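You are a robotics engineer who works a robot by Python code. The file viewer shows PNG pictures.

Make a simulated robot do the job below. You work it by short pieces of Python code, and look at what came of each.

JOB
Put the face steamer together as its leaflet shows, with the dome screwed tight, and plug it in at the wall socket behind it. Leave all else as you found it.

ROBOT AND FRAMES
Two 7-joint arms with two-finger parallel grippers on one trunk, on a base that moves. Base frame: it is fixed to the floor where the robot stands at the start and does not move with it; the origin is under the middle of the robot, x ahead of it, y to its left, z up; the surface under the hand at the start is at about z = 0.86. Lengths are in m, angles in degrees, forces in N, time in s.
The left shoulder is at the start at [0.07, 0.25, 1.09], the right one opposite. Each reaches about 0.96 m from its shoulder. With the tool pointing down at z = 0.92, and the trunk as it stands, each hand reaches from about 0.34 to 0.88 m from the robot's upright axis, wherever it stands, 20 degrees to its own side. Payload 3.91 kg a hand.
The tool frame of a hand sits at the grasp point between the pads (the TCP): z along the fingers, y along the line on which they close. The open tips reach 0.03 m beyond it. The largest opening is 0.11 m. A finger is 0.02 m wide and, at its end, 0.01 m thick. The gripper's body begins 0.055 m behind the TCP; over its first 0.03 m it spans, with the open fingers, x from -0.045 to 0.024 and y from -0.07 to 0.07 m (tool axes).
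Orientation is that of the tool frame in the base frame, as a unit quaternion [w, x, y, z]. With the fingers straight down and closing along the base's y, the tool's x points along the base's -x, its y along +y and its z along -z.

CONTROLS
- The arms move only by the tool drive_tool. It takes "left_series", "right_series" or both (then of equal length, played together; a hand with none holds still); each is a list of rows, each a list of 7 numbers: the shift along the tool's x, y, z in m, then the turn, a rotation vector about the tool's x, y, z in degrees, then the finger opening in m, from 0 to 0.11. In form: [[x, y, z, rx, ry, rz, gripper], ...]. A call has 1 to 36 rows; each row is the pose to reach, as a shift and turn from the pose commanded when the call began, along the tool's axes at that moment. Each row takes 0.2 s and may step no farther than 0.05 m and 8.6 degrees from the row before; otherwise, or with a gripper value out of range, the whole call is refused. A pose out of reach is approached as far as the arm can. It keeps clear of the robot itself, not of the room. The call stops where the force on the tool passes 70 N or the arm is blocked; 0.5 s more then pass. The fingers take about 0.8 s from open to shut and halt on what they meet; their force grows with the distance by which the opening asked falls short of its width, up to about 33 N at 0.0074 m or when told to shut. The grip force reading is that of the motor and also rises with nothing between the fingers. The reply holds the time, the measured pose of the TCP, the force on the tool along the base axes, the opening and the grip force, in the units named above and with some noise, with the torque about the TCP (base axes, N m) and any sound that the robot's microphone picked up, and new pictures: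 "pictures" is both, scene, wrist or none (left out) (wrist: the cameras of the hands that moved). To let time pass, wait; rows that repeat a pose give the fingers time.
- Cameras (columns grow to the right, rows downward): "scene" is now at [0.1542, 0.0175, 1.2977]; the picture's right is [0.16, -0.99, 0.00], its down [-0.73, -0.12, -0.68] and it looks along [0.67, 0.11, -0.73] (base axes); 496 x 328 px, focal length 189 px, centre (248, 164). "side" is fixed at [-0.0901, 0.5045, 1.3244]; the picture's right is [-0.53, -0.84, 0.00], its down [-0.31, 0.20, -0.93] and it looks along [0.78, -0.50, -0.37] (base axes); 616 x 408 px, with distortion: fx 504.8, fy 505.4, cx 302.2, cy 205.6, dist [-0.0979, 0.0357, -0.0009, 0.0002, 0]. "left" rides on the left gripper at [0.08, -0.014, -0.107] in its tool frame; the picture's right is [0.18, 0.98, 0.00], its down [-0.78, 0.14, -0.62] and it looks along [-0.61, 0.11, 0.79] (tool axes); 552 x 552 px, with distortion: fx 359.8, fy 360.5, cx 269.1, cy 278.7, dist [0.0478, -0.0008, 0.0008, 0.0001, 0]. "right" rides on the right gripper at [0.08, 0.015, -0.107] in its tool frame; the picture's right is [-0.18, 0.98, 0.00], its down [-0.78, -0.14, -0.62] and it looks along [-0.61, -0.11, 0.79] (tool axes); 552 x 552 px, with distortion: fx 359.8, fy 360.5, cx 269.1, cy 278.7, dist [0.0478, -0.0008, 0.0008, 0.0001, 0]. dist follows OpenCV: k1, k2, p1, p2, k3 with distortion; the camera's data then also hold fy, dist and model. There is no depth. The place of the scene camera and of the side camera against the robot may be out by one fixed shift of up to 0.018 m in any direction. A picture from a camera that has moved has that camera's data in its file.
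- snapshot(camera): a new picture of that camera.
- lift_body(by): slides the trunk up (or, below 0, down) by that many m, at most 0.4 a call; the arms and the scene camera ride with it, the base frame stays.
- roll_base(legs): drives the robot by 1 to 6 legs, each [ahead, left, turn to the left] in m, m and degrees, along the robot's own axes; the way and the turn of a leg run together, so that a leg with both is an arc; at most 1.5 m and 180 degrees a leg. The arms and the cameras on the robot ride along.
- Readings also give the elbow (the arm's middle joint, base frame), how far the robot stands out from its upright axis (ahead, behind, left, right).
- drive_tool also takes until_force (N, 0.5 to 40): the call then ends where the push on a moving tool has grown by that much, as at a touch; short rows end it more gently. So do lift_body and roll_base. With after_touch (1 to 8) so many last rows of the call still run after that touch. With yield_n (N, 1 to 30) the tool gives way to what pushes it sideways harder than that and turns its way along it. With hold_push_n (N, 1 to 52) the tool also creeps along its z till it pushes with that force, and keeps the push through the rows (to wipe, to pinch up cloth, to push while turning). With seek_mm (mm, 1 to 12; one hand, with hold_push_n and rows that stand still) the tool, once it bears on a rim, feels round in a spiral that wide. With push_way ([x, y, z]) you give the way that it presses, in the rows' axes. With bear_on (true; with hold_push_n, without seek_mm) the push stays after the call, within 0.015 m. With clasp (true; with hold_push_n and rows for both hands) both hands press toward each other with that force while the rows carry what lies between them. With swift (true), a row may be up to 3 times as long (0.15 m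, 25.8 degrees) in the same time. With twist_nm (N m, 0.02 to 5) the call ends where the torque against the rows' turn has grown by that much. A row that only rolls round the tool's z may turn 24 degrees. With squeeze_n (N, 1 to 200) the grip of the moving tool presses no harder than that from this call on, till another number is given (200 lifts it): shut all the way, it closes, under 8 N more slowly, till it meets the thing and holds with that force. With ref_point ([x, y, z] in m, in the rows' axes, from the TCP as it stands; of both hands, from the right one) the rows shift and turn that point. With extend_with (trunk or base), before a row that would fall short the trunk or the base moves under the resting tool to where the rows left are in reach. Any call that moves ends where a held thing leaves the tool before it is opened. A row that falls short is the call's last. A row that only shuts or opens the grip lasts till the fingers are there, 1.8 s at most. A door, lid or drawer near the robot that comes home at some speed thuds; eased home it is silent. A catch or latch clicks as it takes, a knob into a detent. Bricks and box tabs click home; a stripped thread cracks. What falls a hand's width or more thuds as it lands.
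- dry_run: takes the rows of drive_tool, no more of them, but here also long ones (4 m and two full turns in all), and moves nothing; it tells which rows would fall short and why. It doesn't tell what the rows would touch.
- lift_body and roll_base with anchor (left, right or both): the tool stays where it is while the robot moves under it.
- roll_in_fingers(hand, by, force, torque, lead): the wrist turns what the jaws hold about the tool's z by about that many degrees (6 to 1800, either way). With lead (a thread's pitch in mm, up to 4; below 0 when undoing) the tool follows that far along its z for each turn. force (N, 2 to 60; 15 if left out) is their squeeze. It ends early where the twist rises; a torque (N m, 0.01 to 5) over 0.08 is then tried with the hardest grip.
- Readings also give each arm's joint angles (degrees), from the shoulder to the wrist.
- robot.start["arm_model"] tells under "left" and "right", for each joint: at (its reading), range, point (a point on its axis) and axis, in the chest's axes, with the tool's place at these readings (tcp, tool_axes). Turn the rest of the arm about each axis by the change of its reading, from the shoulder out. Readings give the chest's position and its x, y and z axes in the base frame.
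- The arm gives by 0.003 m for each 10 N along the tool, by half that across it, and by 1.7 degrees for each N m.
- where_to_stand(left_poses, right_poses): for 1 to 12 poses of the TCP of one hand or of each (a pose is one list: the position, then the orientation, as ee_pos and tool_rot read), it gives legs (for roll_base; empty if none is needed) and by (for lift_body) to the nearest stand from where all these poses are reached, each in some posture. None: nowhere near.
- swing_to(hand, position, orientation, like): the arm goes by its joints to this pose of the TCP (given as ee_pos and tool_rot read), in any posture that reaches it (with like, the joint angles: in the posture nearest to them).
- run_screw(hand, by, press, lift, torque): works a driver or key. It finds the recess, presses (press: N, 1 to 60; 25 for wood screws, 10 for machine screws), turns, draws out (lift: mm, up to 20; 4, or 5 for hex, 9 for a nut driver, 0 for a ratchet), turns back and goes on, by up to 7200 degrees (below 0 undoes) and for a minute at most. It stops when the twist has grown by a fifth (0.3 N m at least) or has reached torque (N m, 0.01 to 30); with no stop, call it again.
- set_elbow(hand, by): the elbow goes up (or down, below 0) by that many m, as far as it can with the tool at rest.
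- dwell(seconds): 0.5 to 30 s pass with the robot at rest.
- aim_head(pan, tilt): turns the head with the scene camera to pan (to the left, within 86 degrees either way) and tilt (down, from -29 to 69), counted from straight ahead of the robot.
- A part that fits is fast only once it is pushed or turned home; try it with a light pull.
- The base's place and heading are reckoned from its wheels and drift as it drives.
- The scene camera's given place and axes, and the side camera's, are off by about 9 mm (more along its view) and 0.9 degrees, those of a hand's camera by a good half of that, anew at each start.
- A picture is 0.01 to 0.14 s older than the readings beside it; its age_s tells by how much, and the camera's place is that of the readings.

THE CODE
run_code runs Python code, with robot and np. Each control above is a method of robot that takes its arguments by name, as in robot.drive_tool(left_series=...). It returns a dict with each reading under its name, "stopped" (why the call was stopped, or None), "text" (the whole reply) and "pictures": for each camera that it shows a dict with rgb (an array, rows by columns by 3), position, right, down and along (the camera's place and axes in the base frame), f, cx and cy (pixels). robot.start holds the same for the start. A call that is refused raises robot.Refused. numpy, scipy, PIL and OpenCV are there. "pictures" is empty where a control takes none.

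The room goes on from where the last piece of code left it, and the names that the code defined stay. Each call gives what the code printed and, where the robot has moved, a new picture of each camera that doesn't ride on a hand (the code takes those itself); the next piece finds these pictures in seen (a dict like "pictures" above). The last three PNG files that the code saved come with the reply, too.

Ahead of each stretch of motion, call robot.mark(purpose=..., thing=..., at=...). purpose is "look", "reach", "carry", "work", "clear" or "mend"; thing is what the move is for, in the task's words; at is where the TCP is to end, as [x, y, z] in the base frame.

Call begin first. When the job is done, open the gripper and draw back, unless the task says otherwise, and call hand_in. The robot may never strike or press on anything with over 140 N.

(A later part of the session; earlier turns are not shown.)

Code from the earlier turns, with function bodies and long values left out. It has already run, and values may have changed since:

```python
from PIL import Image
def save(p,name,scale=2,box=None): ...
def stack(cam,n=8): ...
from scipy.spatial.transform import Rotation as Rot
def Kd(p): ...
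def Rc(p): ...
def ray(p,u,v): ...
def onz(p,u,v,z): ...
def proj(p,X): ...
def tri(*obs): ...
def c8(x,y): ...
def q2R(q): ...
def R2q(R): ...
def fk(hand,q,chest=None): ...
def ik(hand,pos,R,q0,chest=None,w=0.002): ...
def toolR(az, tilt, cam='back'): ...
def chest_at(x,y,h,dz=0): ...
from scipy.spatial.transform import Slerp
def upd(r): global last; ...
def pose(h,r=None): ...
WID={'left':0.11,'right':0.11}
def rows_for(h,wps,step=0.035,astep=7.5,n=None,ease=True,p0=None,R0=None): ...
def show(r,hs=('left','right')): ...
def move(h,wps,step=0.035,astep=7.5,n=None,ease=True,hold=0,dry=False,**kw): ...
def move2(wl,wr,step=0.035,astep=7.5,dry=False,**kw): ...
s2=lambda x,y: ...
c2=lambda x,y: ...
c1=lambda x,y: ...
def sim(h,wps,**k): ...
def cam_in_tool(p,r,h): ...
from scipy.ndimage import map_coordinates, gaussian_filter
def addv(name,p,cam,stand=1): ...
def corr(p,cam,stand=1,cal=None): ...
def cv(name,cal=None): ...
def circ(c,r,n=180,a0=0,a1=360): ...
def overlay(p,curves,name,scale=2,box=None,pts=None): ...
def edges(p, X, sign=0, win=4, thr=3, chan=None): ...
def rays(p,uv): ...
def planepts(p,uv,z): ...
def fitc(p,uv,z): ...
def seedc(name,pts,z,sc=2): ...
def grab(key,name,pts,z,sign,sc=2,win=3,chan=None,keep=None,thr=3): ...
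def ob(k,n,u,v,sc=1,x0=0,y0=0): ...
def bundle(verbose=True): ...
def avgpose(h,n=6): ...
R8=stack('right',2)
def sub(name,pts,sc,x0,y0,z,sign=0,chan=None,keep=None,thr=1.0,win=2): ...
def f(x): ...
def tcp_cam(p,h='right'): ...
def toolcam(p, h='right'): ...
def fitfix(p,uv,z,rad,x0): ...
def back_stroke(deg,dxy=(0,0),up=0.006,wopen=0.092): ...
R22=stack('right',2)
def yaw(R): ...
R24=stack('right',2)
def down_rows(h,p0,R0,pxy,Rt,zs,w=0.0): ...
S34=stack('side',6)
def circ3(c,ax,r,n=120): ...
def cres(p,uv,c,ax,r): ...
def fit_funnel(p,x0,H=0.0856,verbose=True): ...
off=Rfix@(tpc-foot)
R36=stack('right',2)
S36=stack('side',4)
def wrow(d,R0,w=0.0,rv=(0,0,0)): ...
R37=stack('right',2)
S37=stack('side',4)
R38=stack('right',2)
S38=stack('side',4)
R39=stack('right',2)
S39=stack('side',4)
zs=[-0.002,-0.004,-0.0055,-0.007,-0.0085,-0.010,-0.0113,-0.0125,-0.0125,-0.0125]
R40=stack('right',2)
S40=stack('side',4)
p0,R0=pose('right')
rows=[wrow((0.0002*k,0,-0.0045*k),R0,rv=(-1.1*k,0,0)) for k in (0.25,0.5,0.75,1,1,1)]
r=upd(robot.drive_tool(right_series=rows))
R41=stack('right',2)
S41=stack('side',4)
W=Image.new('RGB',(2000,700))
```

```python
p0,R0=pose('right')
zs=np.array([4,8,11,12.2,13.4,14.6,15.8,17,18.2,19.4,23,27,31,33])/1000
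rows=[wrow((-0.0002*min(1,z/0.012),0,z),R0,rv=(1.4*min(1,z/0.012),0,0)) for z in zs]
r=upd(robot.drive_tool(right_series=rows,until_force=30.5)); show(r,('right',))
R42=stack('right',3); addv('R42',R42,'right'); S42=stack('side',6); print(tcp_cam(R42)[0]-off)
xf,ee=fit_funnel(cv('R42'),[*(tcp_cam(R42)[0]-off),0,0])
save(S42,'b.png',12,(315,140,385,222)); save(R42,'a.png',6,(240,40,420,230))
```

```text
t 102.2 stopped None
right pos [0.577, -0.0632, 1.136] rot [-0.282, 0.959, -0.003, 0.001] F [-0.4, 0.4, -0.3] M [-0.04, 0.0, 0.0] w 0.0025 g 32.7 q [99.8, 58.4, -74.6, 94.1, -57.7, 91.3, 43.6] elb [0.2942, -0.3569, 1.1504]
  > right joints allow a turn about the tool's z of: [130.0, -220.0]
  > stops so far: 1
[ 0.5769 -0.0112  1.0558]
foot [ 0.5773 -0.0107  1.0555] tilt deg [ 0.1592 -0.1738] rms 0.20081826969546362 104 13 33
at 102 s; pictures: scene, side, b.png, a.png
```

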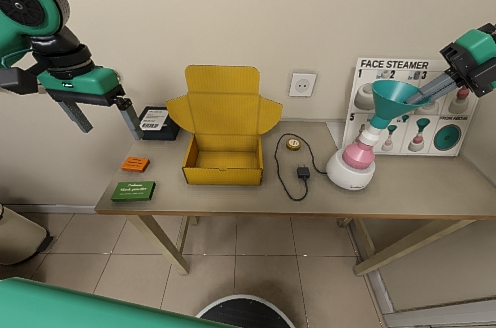

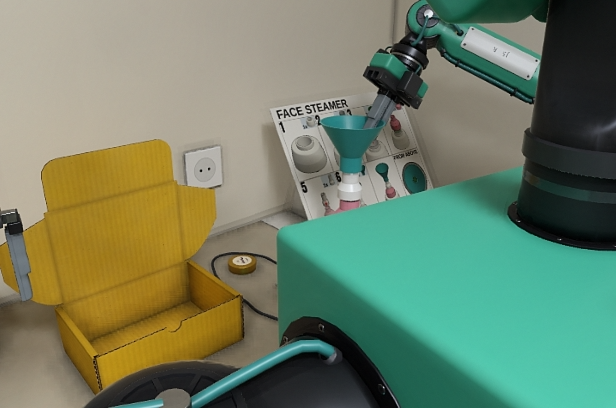

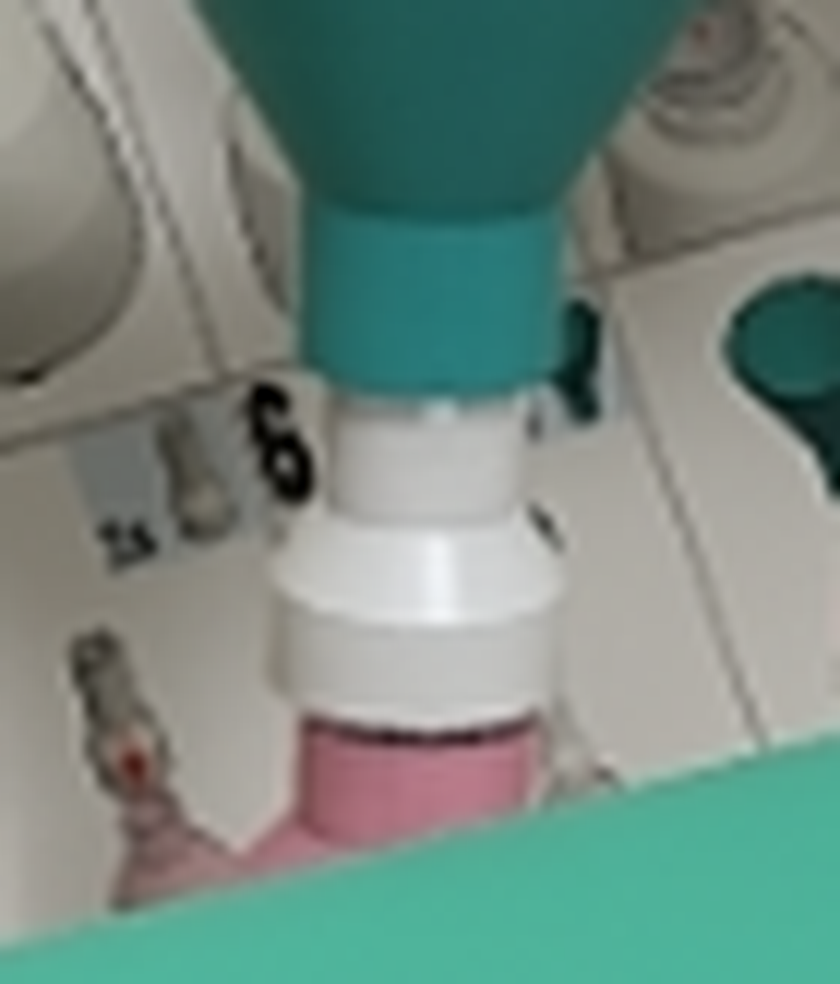

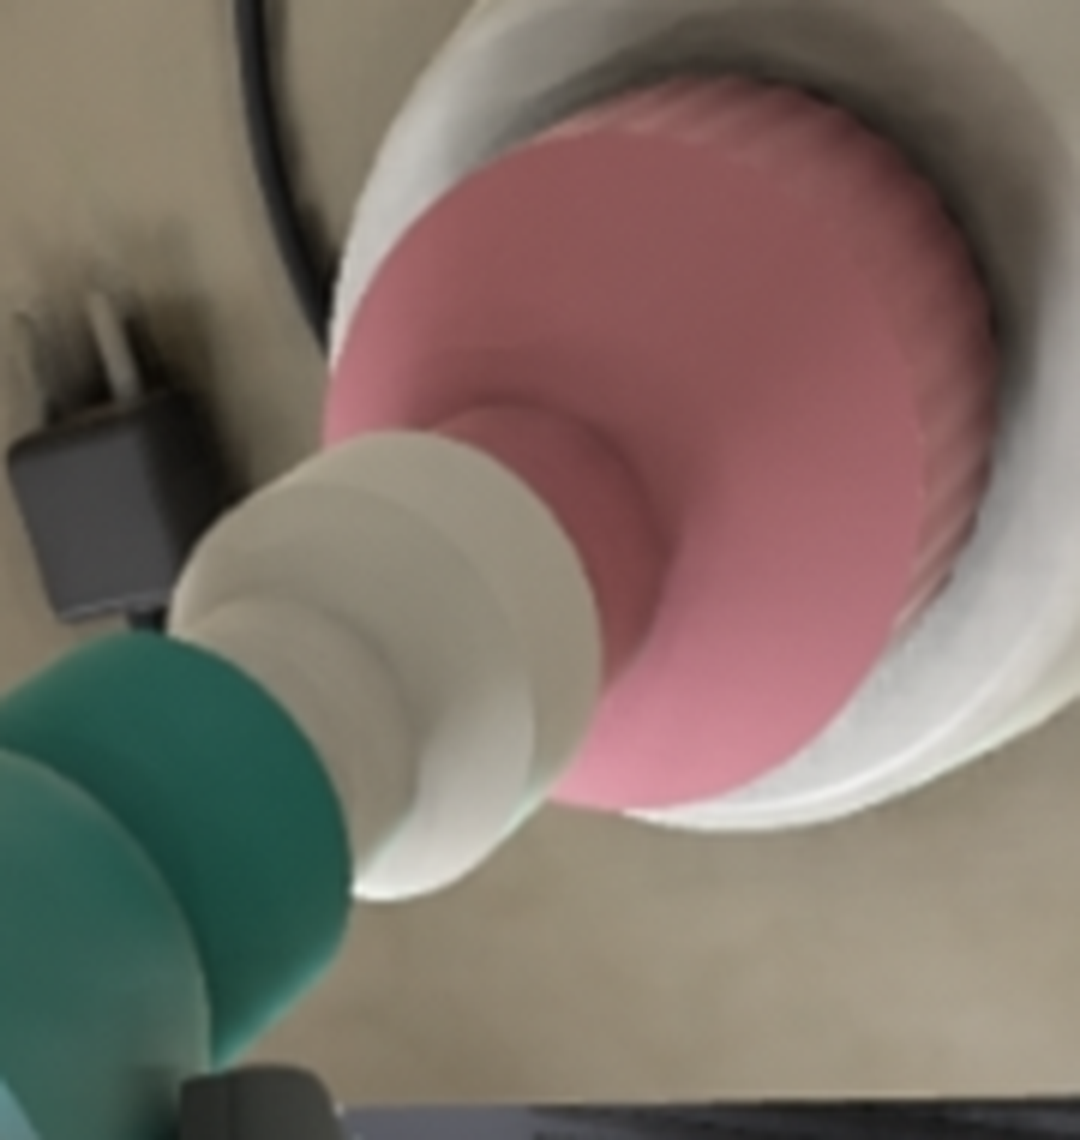

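```python
def rel(name,zfoot):
    p=cv(name)
    e=edges(p,circ([0.5765,-0.0115,0.958],0.039,240),0,4,3,[1,-0.8,0]); a=fitfix(p,e,0.958,0.039,[0.576,-0.012])
    X=circ([*a,0.958],0.039,240); e=edges(p,X,-1,2,3,[1,-0.8,0]); c=proj(p,[[*a,0.958]])[0]; an=np.degrees(np.arctan2(e[:,1]-c[1],e[:,0]-c[0])); e=e[((an>40)&(an<95))|((an>-175)&(an<-110))]
    d=fitc(p,e,0.958); d2=fitfix(p,e,0.958,0.039,a)
    g=edges(p,circ([*a,zfoot],0.0226,160),1,6,4,[1,-1,0]); b=fitfix(p,g,zfoot,0.0226,a); g=edges(p,circ([*b,zfoot],0.0226,160),1,2,4,[1,-1,0]); c=proj(p,[[*b,zfoot]])[0]; an=np.degrees(np.arctan2(g[:,1]-c[1],g[:,0]-c[0])); g=g[(an>-95)&(an<25)]
    b=fitfix(p,g,zfoot,0.0226,a); print(name,'dome',d,d2,'neck',b,fitc(p,g,zfoot),'neck-dome',b-d2); return np.vstack([e,g])
for n in ['R35','R36','R40','R41']: rel(n,0.9835)
ee=rel('R42',0.9835+xf[2]-1.0347)
overlay(cv('R42'),[],'a.png',6,(240,40,420,230),ee)
def ucen(S,v,lo,hi,chan):
    g=gaussian_filter(S['rgb'].astype(float)@np.array(chan),0.5)[v-1:v+2].mean(0); d=np.abs(np.gradient(g)); out=[]
    for a,b in (lo,hi):
        w=d[a:b]; w=np.clip(w-0.4*w.max(),0,None); out.append((w*np.arange(a,b)).sum()/w.sum()+0.5)
    return out,np.mean(out)
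print('spout',ucen(S42,203,(337,343),(356,363),[1,-1,0])); print('funnel stem',ucen(S42,163,(337,343),(358,365),[1,-0.5,-0.5]))
print('axis',proj(cv('S34'),[[0.5757,-0.012,z] for z in (0.995,1.03,1.066)]))
```

```text
R35 dome [ 0.5757 -0.0113  0.0392] [ 0.5755 -0.011 ] neck [ 0.5764 -0.0108] [ 0.5769 -0.0116  0.0218] neck-dome [0.0009 0.0002]
R36 dome [ 0.5765 -0.012   0.0391] [ 0.5764 -0.0118] neck [ 0.5769 -0.0115] [ 0.5774 -0.0123  0.0218] neck-dome [0.0006 0.0003]
R40 dome [ 0.5752 -0.0105  0.0393] [ 0.5748 -0.0101] neck [ 0.5756 -0.01  ] [ 0.5761 -0.0107  0.0219] neck-dome [0.0008 0.0001]
R41 dome [ 0.5765 -0.0116  0.0391] [ 0.5764 -0.0115] neck [ 0.5768 -0.0112] [ 0.5773 -0.0118  0.0219] neck-dome [0.0004 0.0003]
R42 dome [ 0.577  -0.0114  0.0391] [ 0.5769 -0.0113] neck [ 0.5768 -0.0099] [ 0.5772 -0.0104  0.022 ] neck-dome [-0.0001  0.0014]
spout ([np.float64(339.81444260533686), np.float64(359.5926534336438)], np.float64(349.7035480194903))
funnel stem ([np.float64(340.4318224355006), np.float64(361.7381263389315)], np.float64(351.08497438721605))
axis [[349.3316 202.682 ]
 [350.145  184.3365]
 [350.994  164.9008]]
at 102 s; pictures: a.png
```

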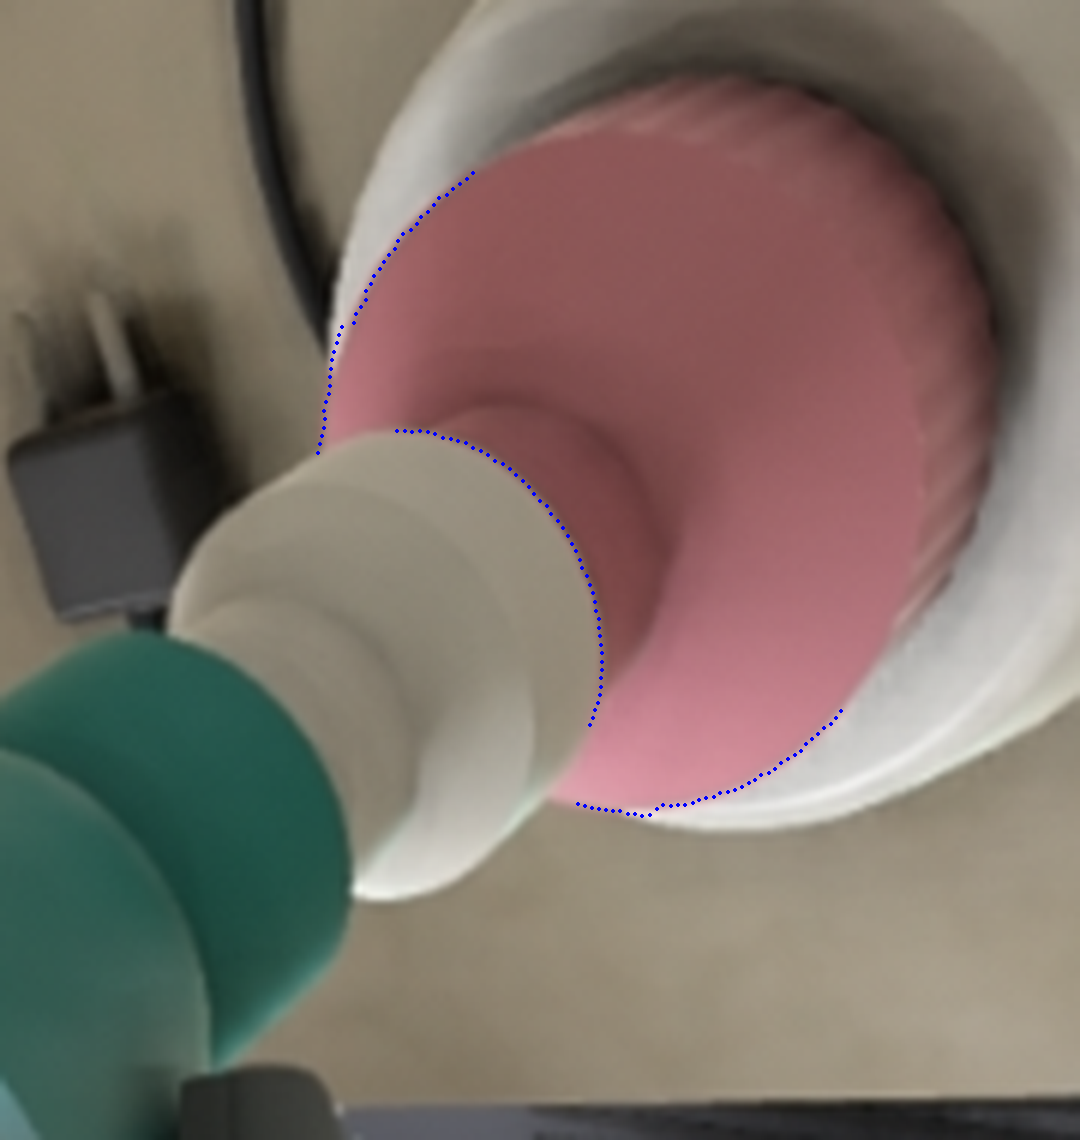

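```python
p0,R0=pose('right')
zs=-np.array([1.5,4,7,10,13,16,18,19.5,21,22.5,24,25.5,27,28.5,30,31.5])/1000
rows=[wrow((0.0001,-0.0010,z),R0,rv=(-0.2-0.9*max(0,(-z-0.021)/0.0105),0,0)) for z in zs]
r=upd(robot.drive_tool(right_series=rows,until_force=12)); show(r,('right',))
R43=stack('right',3); addv('R43',R43,'right'); S43=stack('side',6); print(tcp_cam(R43)[0]-off)
x,ee=fit_funnel(cv('R43'),[*(tcp_cam(R43)[0]-off),0,0]); rel('R43',0.9835)
W=Image.new('RGB',(2000,700)); [W.paste(overlay(c,[],None,12,(330,165,371,222)),(500*i,0)) for i,c in enumerate([S34,S36,S41,S43])]; W.save('b.png')
```

```text
t 105.5 stopped stopped in row 14 (right hand): the force on the tool changed by as much as was asked; the commanded pose now lies on the row's line, as far along as the tool got
right pos [0.577, -0.0648, 1.1142] rot [-0.282, 0.959, -0.004, 0.005] F [0.2, 0.2, 1.9] M [0.07, 0.08, 0.0] w 0.0025 g 33.6 q [97.6, 59.4, -74.8, 95.5, -58.8, 89.4, 42.6] elb [0.2868, -0.3594, 1.1406]
  > right joints allow a turn about the tool's z of: [130.0, -220.0]
  > stops so far: 1
  > stopped in row 14 (right hand): the force on the tool changed by as much as was asked; the commanded pose now lies on the row's line, as far along as the tool got
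[ 0.5769 -0.013   1.0339]
foot [ 0.5778 -0.0123  1.0337] tilt deg [-0.2074 -0.3509] rms 0.18077056029926414 104 13 33
R43 dome [ 0.5774 -0.0119  0.039 ] [ 0.5774 -0.012 ] neck [ 0.578  -0.0122] [ 0.5786 -0.013   0.0217] neck-dome [ 0.0005 -0.0002]
at 106 s; pictures: scene, side, b.png
```

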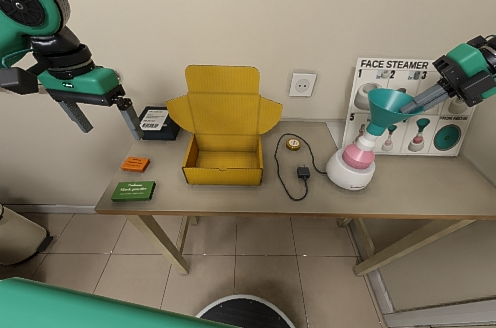

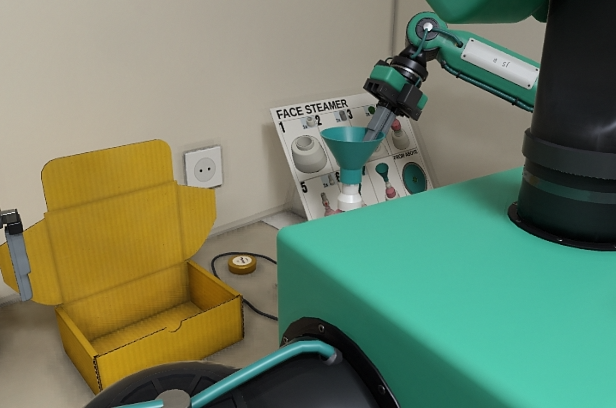

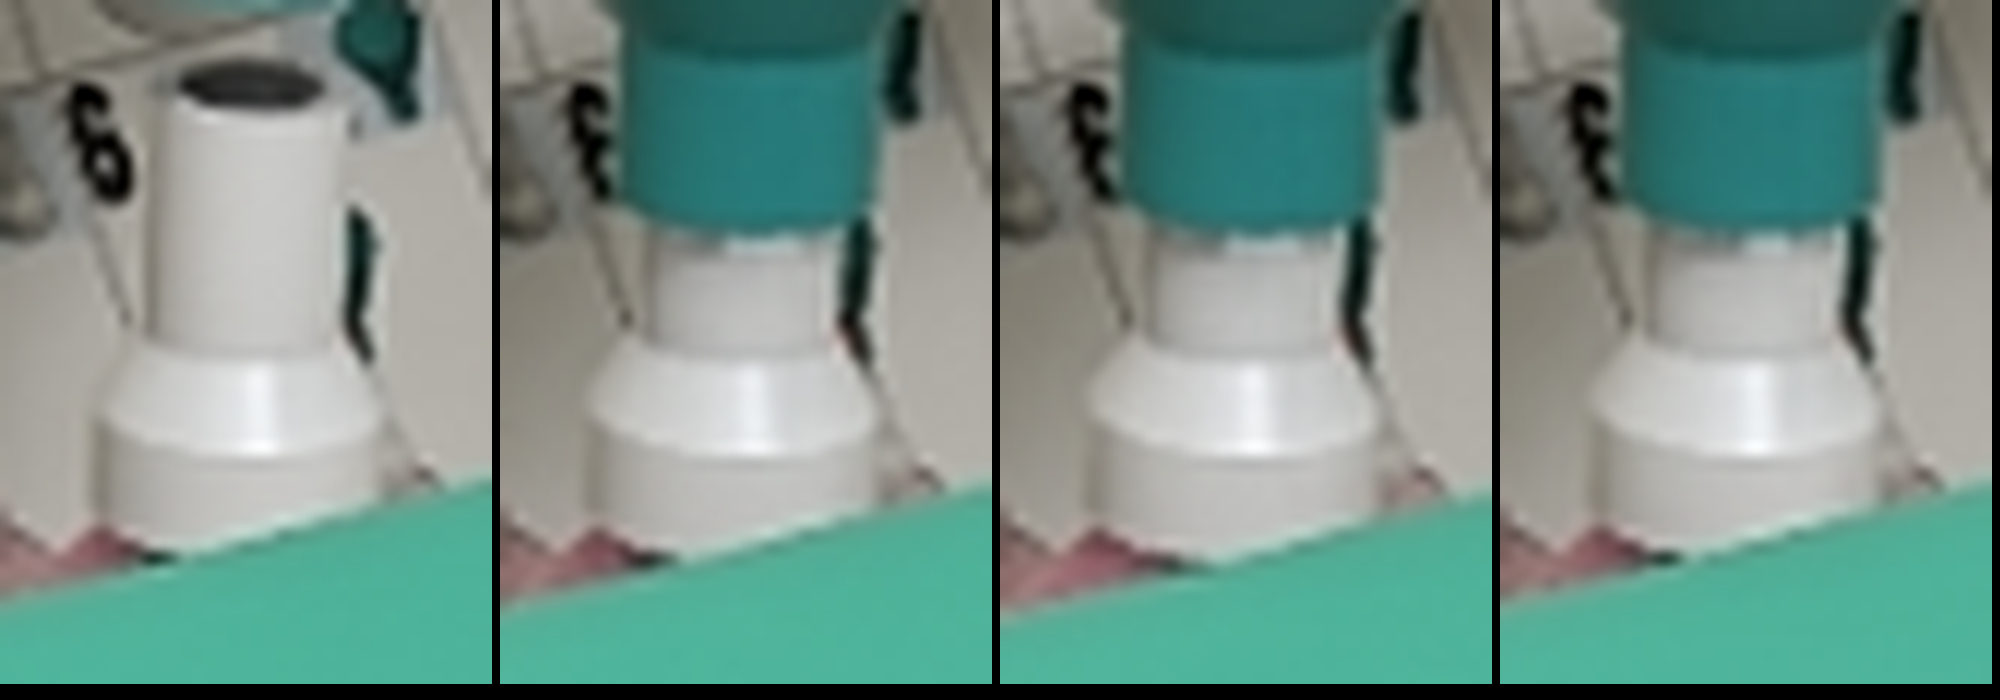

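```python
p0,R0=pose('right'); Rsd=toolR(87,80,'front'); axc=np.array([0.5765,-0.012,0.9965]); gs=axc-0.015*Rsd[:,2]; pres=gs-0.065*Rsd[:,2]
mid=Slerp([0,1],Rot.from_matrix([R0,Rsd]))
WID['right']=0.028
wp=[(p0-0.055*R0[:,2],R0,0.03),((0.574,-0.145,1.13),mid(0.35).as_matrix(),0.045),((0.572,-0.14,1.05),mid(0.8).as_matrix(),0.065),(pres,Rsd,0.072)]
sim('right',wp+[(gs,Rsd,0.07)],astep=8); move('right',wp+[(gs,Rsd,0.07)],astep=8,dry=True)
def stack_r(z): return np.interp(z,[0.86,0.93,0.931,0.958,0.982,0.984,1.0,1.01,1.034,1.035,1.058,1.121,1.122,2],[0.068,0.056,0.039,0.039,0.018,0.023,0.023,0.015,0.015,0.02,0.02,0.057,0,0])
def hand_pts(w):
    pts=[]
    for s in (-1,1):
        for z in np.linspace(-0.055,0.03,8):
            for x in (-0.011,0.011):
                for y in (w/2,w/2+(0.011 if z>0 else 0.017)): pts.append((x,s*y,z))
    for z in (-0.055,-0.085,-0.115):
        for x in (-0.045,-0.01,0.026):
            for y in np.linspace(-0.068,0.068,7): pts.append((x,y,z))
    for dx in (-0.02,0.025):
        for dy in (-0.02,0.02):
            for dz in (-0.035,0.012): pts.append((0.085+dx,0.015+dy,-0.107+dz))
    for a in np.linspace(0,2*np.pi,8):
        for z in (-0.14,-0.19,-0.23): pts.append((0.045*np.cos(a),0.045*np.sin(a),z))
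    return np.array(pts)
def clearance(h,wps,**k):
    p0,R0=pose(h); out=[]
    for row in rows_for(h,wps,**k):
        p=p0+R0@np.array(row[:3]); R=R0@Rot.from_rotvec(np.radians(row[3:6])).as_matrix(); X=p+hand_pts(row[6])@R.T
        rr=np.linalg.norm(X[:,:2]-axc[:2],axis=1); zz=np.linspace(0.86,1.121,80); d=np.sqrt(np.clip(rr[:,None]-stack_r(zz)[None],0,None)**2+(X[:,2:3]-zz[None])**2).min()
        out.append(round(float(d),3))
    return out
print(clearance('right',wp+[(gs,Rsd,0.07)],astep=8))
```

```text
[ 0.577 -0.076  1.137] [ 99.  59. -74.  93. -58.  92.  42.] elb [ 0.289 -0.362  1.147] wr [ 0.575 -0.179  1.296] 0.0 0.0
[ 0.576 -0.108  1.159] [100.  62. -72.  91. -57.  93.  34.] elb [ 0.273 -0.372  1.146] wr [ 0.565 -0.218  1.313] 0.0 0.0
[ 0.575 -0.135  1.145] [ 95.  67. -69.  92. -55.  87.  17.] elb [ 0.241 -0.39   1.127] wr [ 0.549 -0.261  1.285] 0.0 0.0
[ 0.574 -0.145  1.127] [ 89.  71. -67.  94. -50.  79.  -1.] elb [ 0.215 -0.402  1.11 ] wr [ 0.539 -0.287  1.249] 0.0 0.0
[ 0.573 -0.144  1.103] [ 82.  74. -65.  96. -44.  72. -20.] elb [ 0.197 -0.408  1.095] wr [ 0.535 -0.301  1.204] 0.0 0.0
[ 0.572 -0.142  1.074] [ 74.  75. -64.  95. -35.  68. -42.] elb [ 0.187 -0.411  1.081] wr [ 0.537 -0.312  1.152] 0.0 0.0
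[ 0.572 -0.137  1.044] [ 66.  74. -62.  94. -27.  67. -63.] elb [ 0.189 -0.409  1.064] wr [ 0.546 -0.317  1.099] 0.0 0.0
[ 0.572 -0.096  1.012] [ 60.  70. -60.  94. -23.  66. -82.] elb [ 0.209 -0.398  1.036] wr [ 0.561 -0.282  1.047] 0.0 0.0
[ 0.575 -0.042  1.   ] [ 60.  66. -61.  97. -25.  60. -81.] elb [ 0.23  -0.386  1.023] wr [ 0.565 -0.228  1.033] 0.0 0.0
[ 0.576 -0.027  0.999] [ 60.  65. -62.  98. -26.  58. -81.] elb [ 0.237 -0.383  1.02 ] wr [ 0.566 -0.214  1.032] 0.0 0.0
18 every row is in reach
[0.001, 0.022, 0.024, 0.028, 0.032, 0.034, 0.032, 0.03, 0.032, 0.038, 0.047, 0.057, 0.065, 0.06, 0.043, 0.023, 0.012, 0.012]
at 106 s; pictures: scene, side
```

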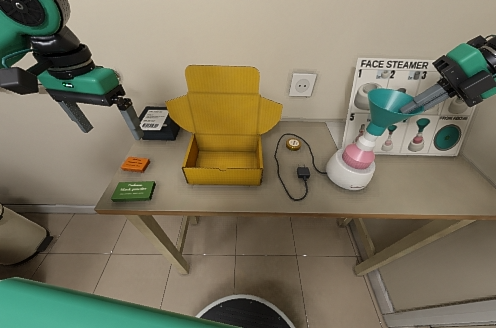

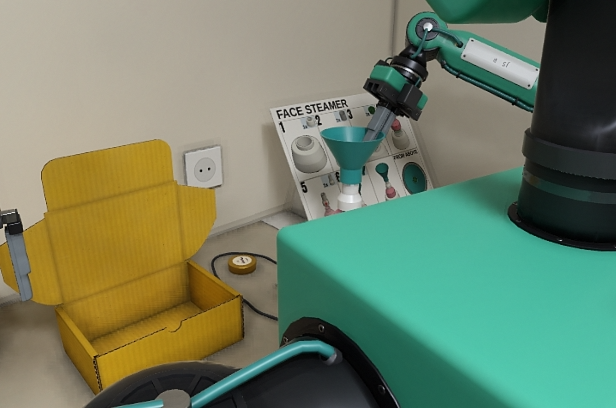

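```python
robot.mark(purpose='mend',thing='white neck',at=[float(a) for a in pres])
rows=[[0,0,0,0,0,0,0.028]]+rows_for('right',wp,astep=8)
r=upd(robot.drive_tool(right_series=rows)); WID['right']=0.072; show(r,('right',))
R44=stack('right',3); addv('R44',R44,'right'); S44=stack('side',6); print(tcp_cam(R44)[0],pres)
overlay(cv('R44'),[circ([*axc[:2],0.9835],0.0226,30),circ([*axc[:2],0.9995],0.0226,30),circ([*axc[:2],0.958],0.039,50),circ([*axc[:2],1.0345],0.0195,30)],'c.png',2)
save(S44,'b.png',8,(300,110,440,230))
```

```text
t 110.5 stopped None
right pos [0.572, -0.0923, 1.0111] rot [-0.44, 0.559, 0.531, 0.461] F [0.4, -0.6, -0.1] M [0.01, -0.03, 0.01] w 0.0724 g 0.0 q [59.0, 69.5, -58.8, 94.3, -23.2, 66.6, -82.3] elb [0.2093, -0.3974, 1.0312]
  > right joints allow a turn about the tool's z of: [270.0, -120.0]
  > stops so far: 1
[ 0.5726 -0.0912  1.009 ] [ 0.5724 -0.0907  1.0104]
at 111 s; pictures: scene, side, c.png, b.png
```

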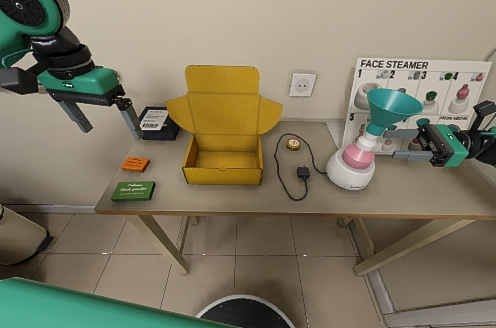

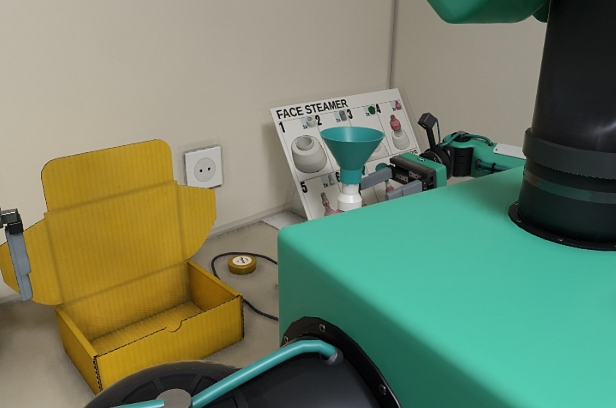

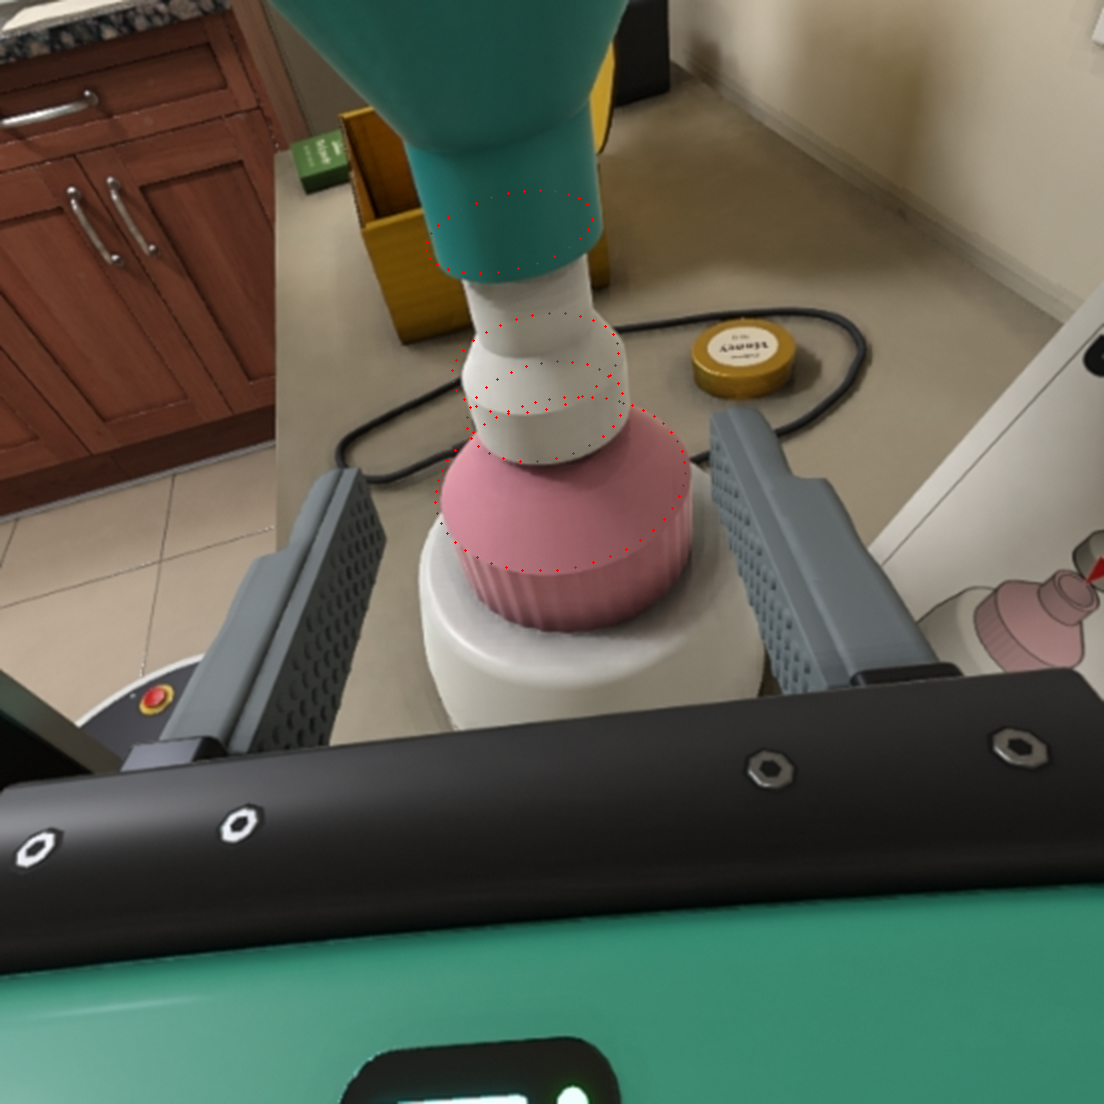

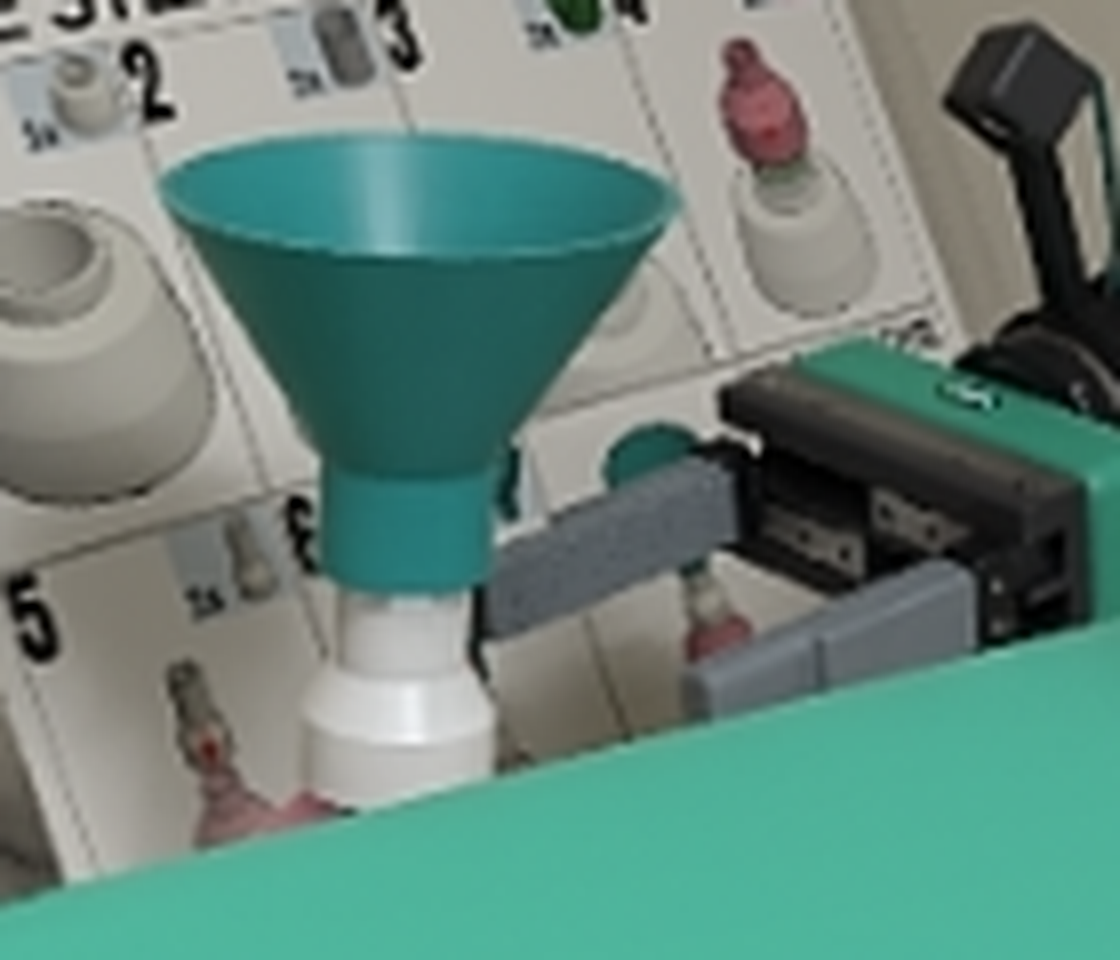

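```python
tpc,tRc=tcp_cam(R44); gs=np.array([0.5777,-0.0122,0.9965])-0.013*Rsd[:,2]
robot.mark(purpose='mend',thing='white neck',at=[float(a) for a in gs])
rows=rows_for('right',[(gs-0.03*Rsd[:,2],Rsd,0.068),(gs,Rsd,0.058)],step=0.018,p0=tpc,R0=tRc)
r=upd(robot.drive_tool(right_series=rows)); WID['right']=0.058; show(r,('right',))
R45=stack('right',2); addv('R45',R45,'right'); tpc,tRc=tcp_cam(R45); print(tpc,gs)
c=tpc+0.013*tRc[:,2]
overlay(cv('R45'),[circ([*c[:2],0.9835],0.0226,30),circ([*c[:2],0.9995],0.0226,30),circ([*c[:2],0.958],0.039,50),circ([*c[:2],1.0345],0.0195,30)],'c.png',3,(100,50,450,380))
```

```text
t 112.1 stopped None
right pos [0.5756, -0.025, 1.002] rot [-0.444, 0.555, 0.529, 0.464] F [0.0, 0.2, -0.8] M [0.01, -0.04, 0.0] w 0.0579 g 0.1 q [59.5, 64.8, -60.9, 98.8, -25.9, 58.2, -80.3] elb [0.235, -0.3836, 1.0205]
  > right joints allow a turn about the tool's z of: [290.0, -120.0]
  > stops so far: 1
[ 0.5755 -0.0252  1.0017] [ 0.577  -0.025   0.9988]
at 112 s; pictures: scene, side, c.png
```

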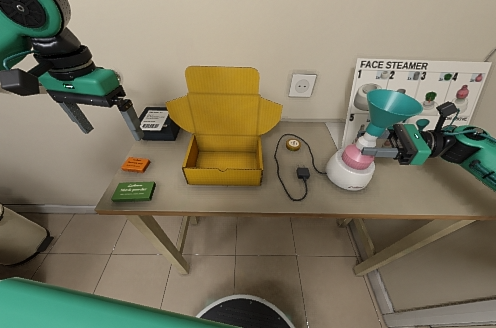

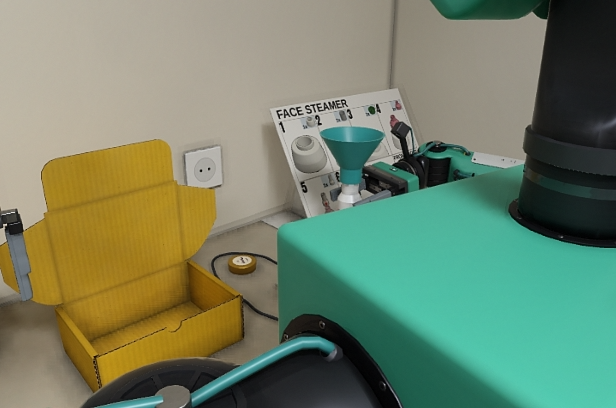

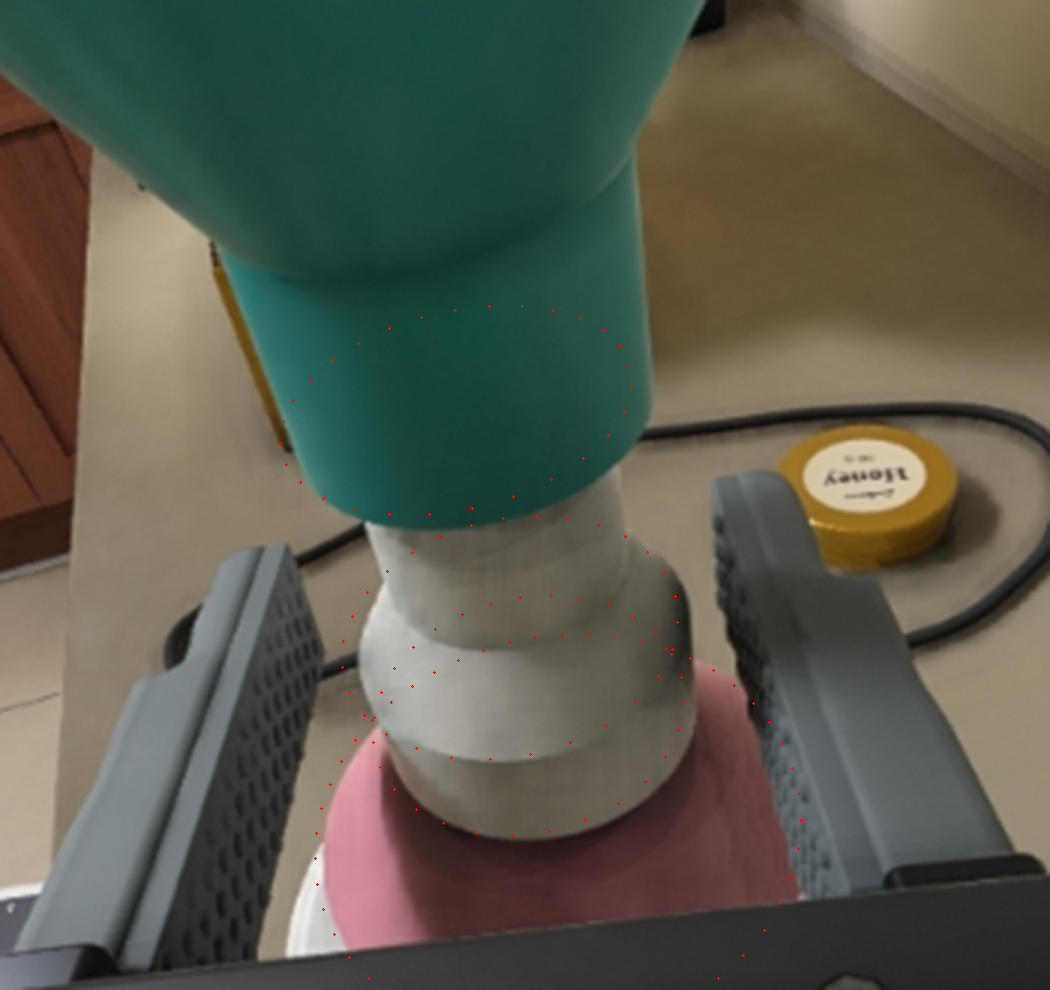

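```python
p0,R0=pose('right'); d=R0[:,1]*0.0016+np.array([0,0,-0.003])
r=upd(robot.drive_tool(right_series=[wrow(d,R0,0.051),wrow(d,R0,0.0)])); WID['right']=0.0; show(r,('right',))
p0,R0=pose('right')
rows=[wrow((0,0,-z/1000),R0) for z in (1.5,3,4.5,6,7.5,9)]
r=upd(robot.drive_tool(right_series=rows,until_force=14)); show(r,('right',))
R46=stack('right',2); addv('R46',R46,'right'); save(R46,'c.png',3,(100,50,450,380))
```

```text
t 113.1 stopped None
right pos [0.5769, -0.0253, 0.9999] rot [-0.443, 0.553, 0.53, 0.466] F [-0.4, -0.6, 4.3] M [0.02, -0.1, -0.02] w 0.0427 g 32.6 q [59.2, 64.5, -60.7, 98.4, -25.9, 58.4, -80.9] elb [0.236, -0.3818, 1.0169]
  > right joints allow a turn about the tool's z of: [290.0, -120.0]
  > heard: snap
  > stops so far: 1
t 114.7 stopped stopped in row 5 (right hand): the force on the tool changed by as much as was asked; the commanded pose now lies on the row's line, as far along as the tool got
right pos [0.577, -0.0252, 0.9995] rot [-0.448, 0.549, 0.529, 0.468] F [-3.6, -0.8, 2.5] M [0.06, 0.05, 0.02] w 0.0427 g 32.9 q [58.8, 64.2, -60.3, 98.1, -25.5, 58.7, -81.3] elb [0.239, -0.3813, 1.0183]
  > right joints allow a turn about the tool's z of: [290.0, -120.0]
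  > stops so far: 1
  > stopped in row 5 (right hand): the force on the tool changed by as much as was asked; the commanded pose now lies on the row's line, as far along as the tool got
at 115 s; pictures: scene, side, c.png
```

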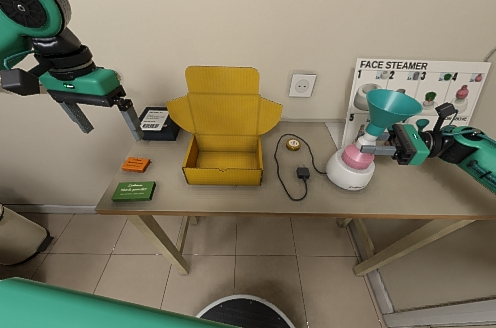

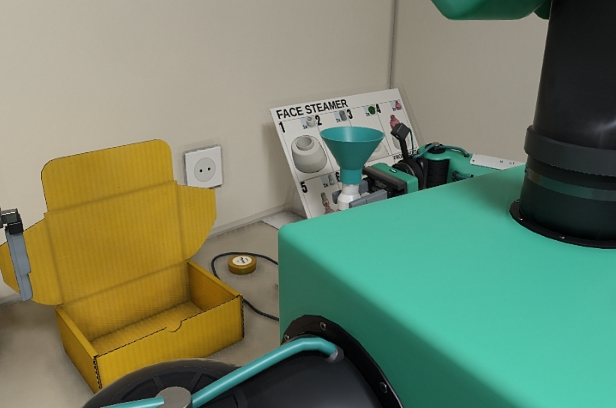

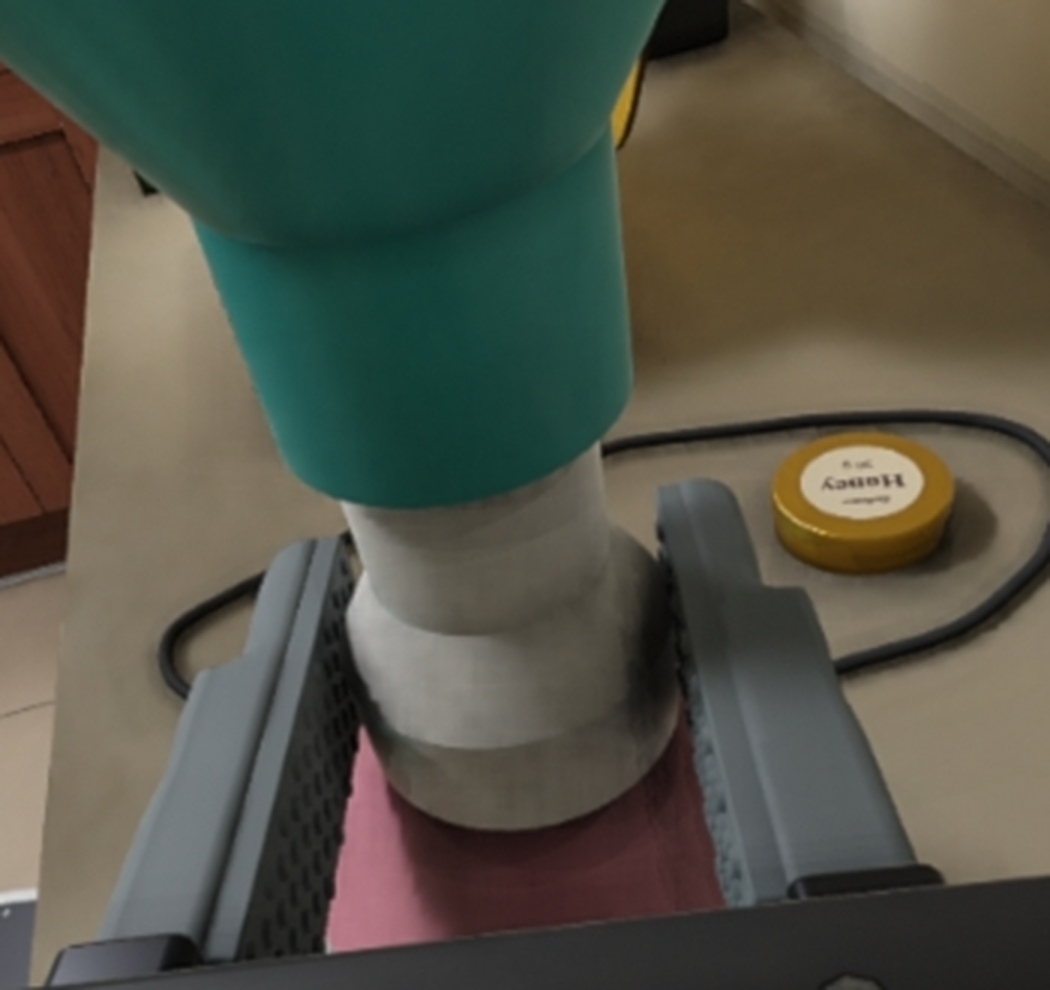

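```python
for n_,p_ in [('R8',R8),('R22',R22),('R24',R24)]: addv(n_,p_,'right')
def tile(names,X,half,sc,curves=(),fn='a.png',cols=3):
    ims=[];org={}
    for n in names:
        p=cv(n); u,v=proj(p,X)[0]; b=(int(u-half),int(v-half),int(u-half)+2*half,int(v-half)+2*half); org[n]=b[:2]; ims.append(overlay(p,curves,None,sc,b))
    s=2*half*sc; W=Image.new('RGB',(s*cols,s*((len(ims)+cols-1)//cols)))
    for i,im in enumerate(ims): W.paste(im,(s*(i%cols),s*(i//cols)))
    W.save(fn); print(org,s); return org
orgP=tile(['R2','R6','R7','R25','R30','R34'],[0.558,0.122,0.875],50,6)
```

```text
{'R2': (170, 77), 'R6': (118, 50), 'R7': (206, 20), 'R25': (74, 146), 'R30': (63, 87), 'R34': (207, 61)} 600
at 115 s; pictures: a.png
```

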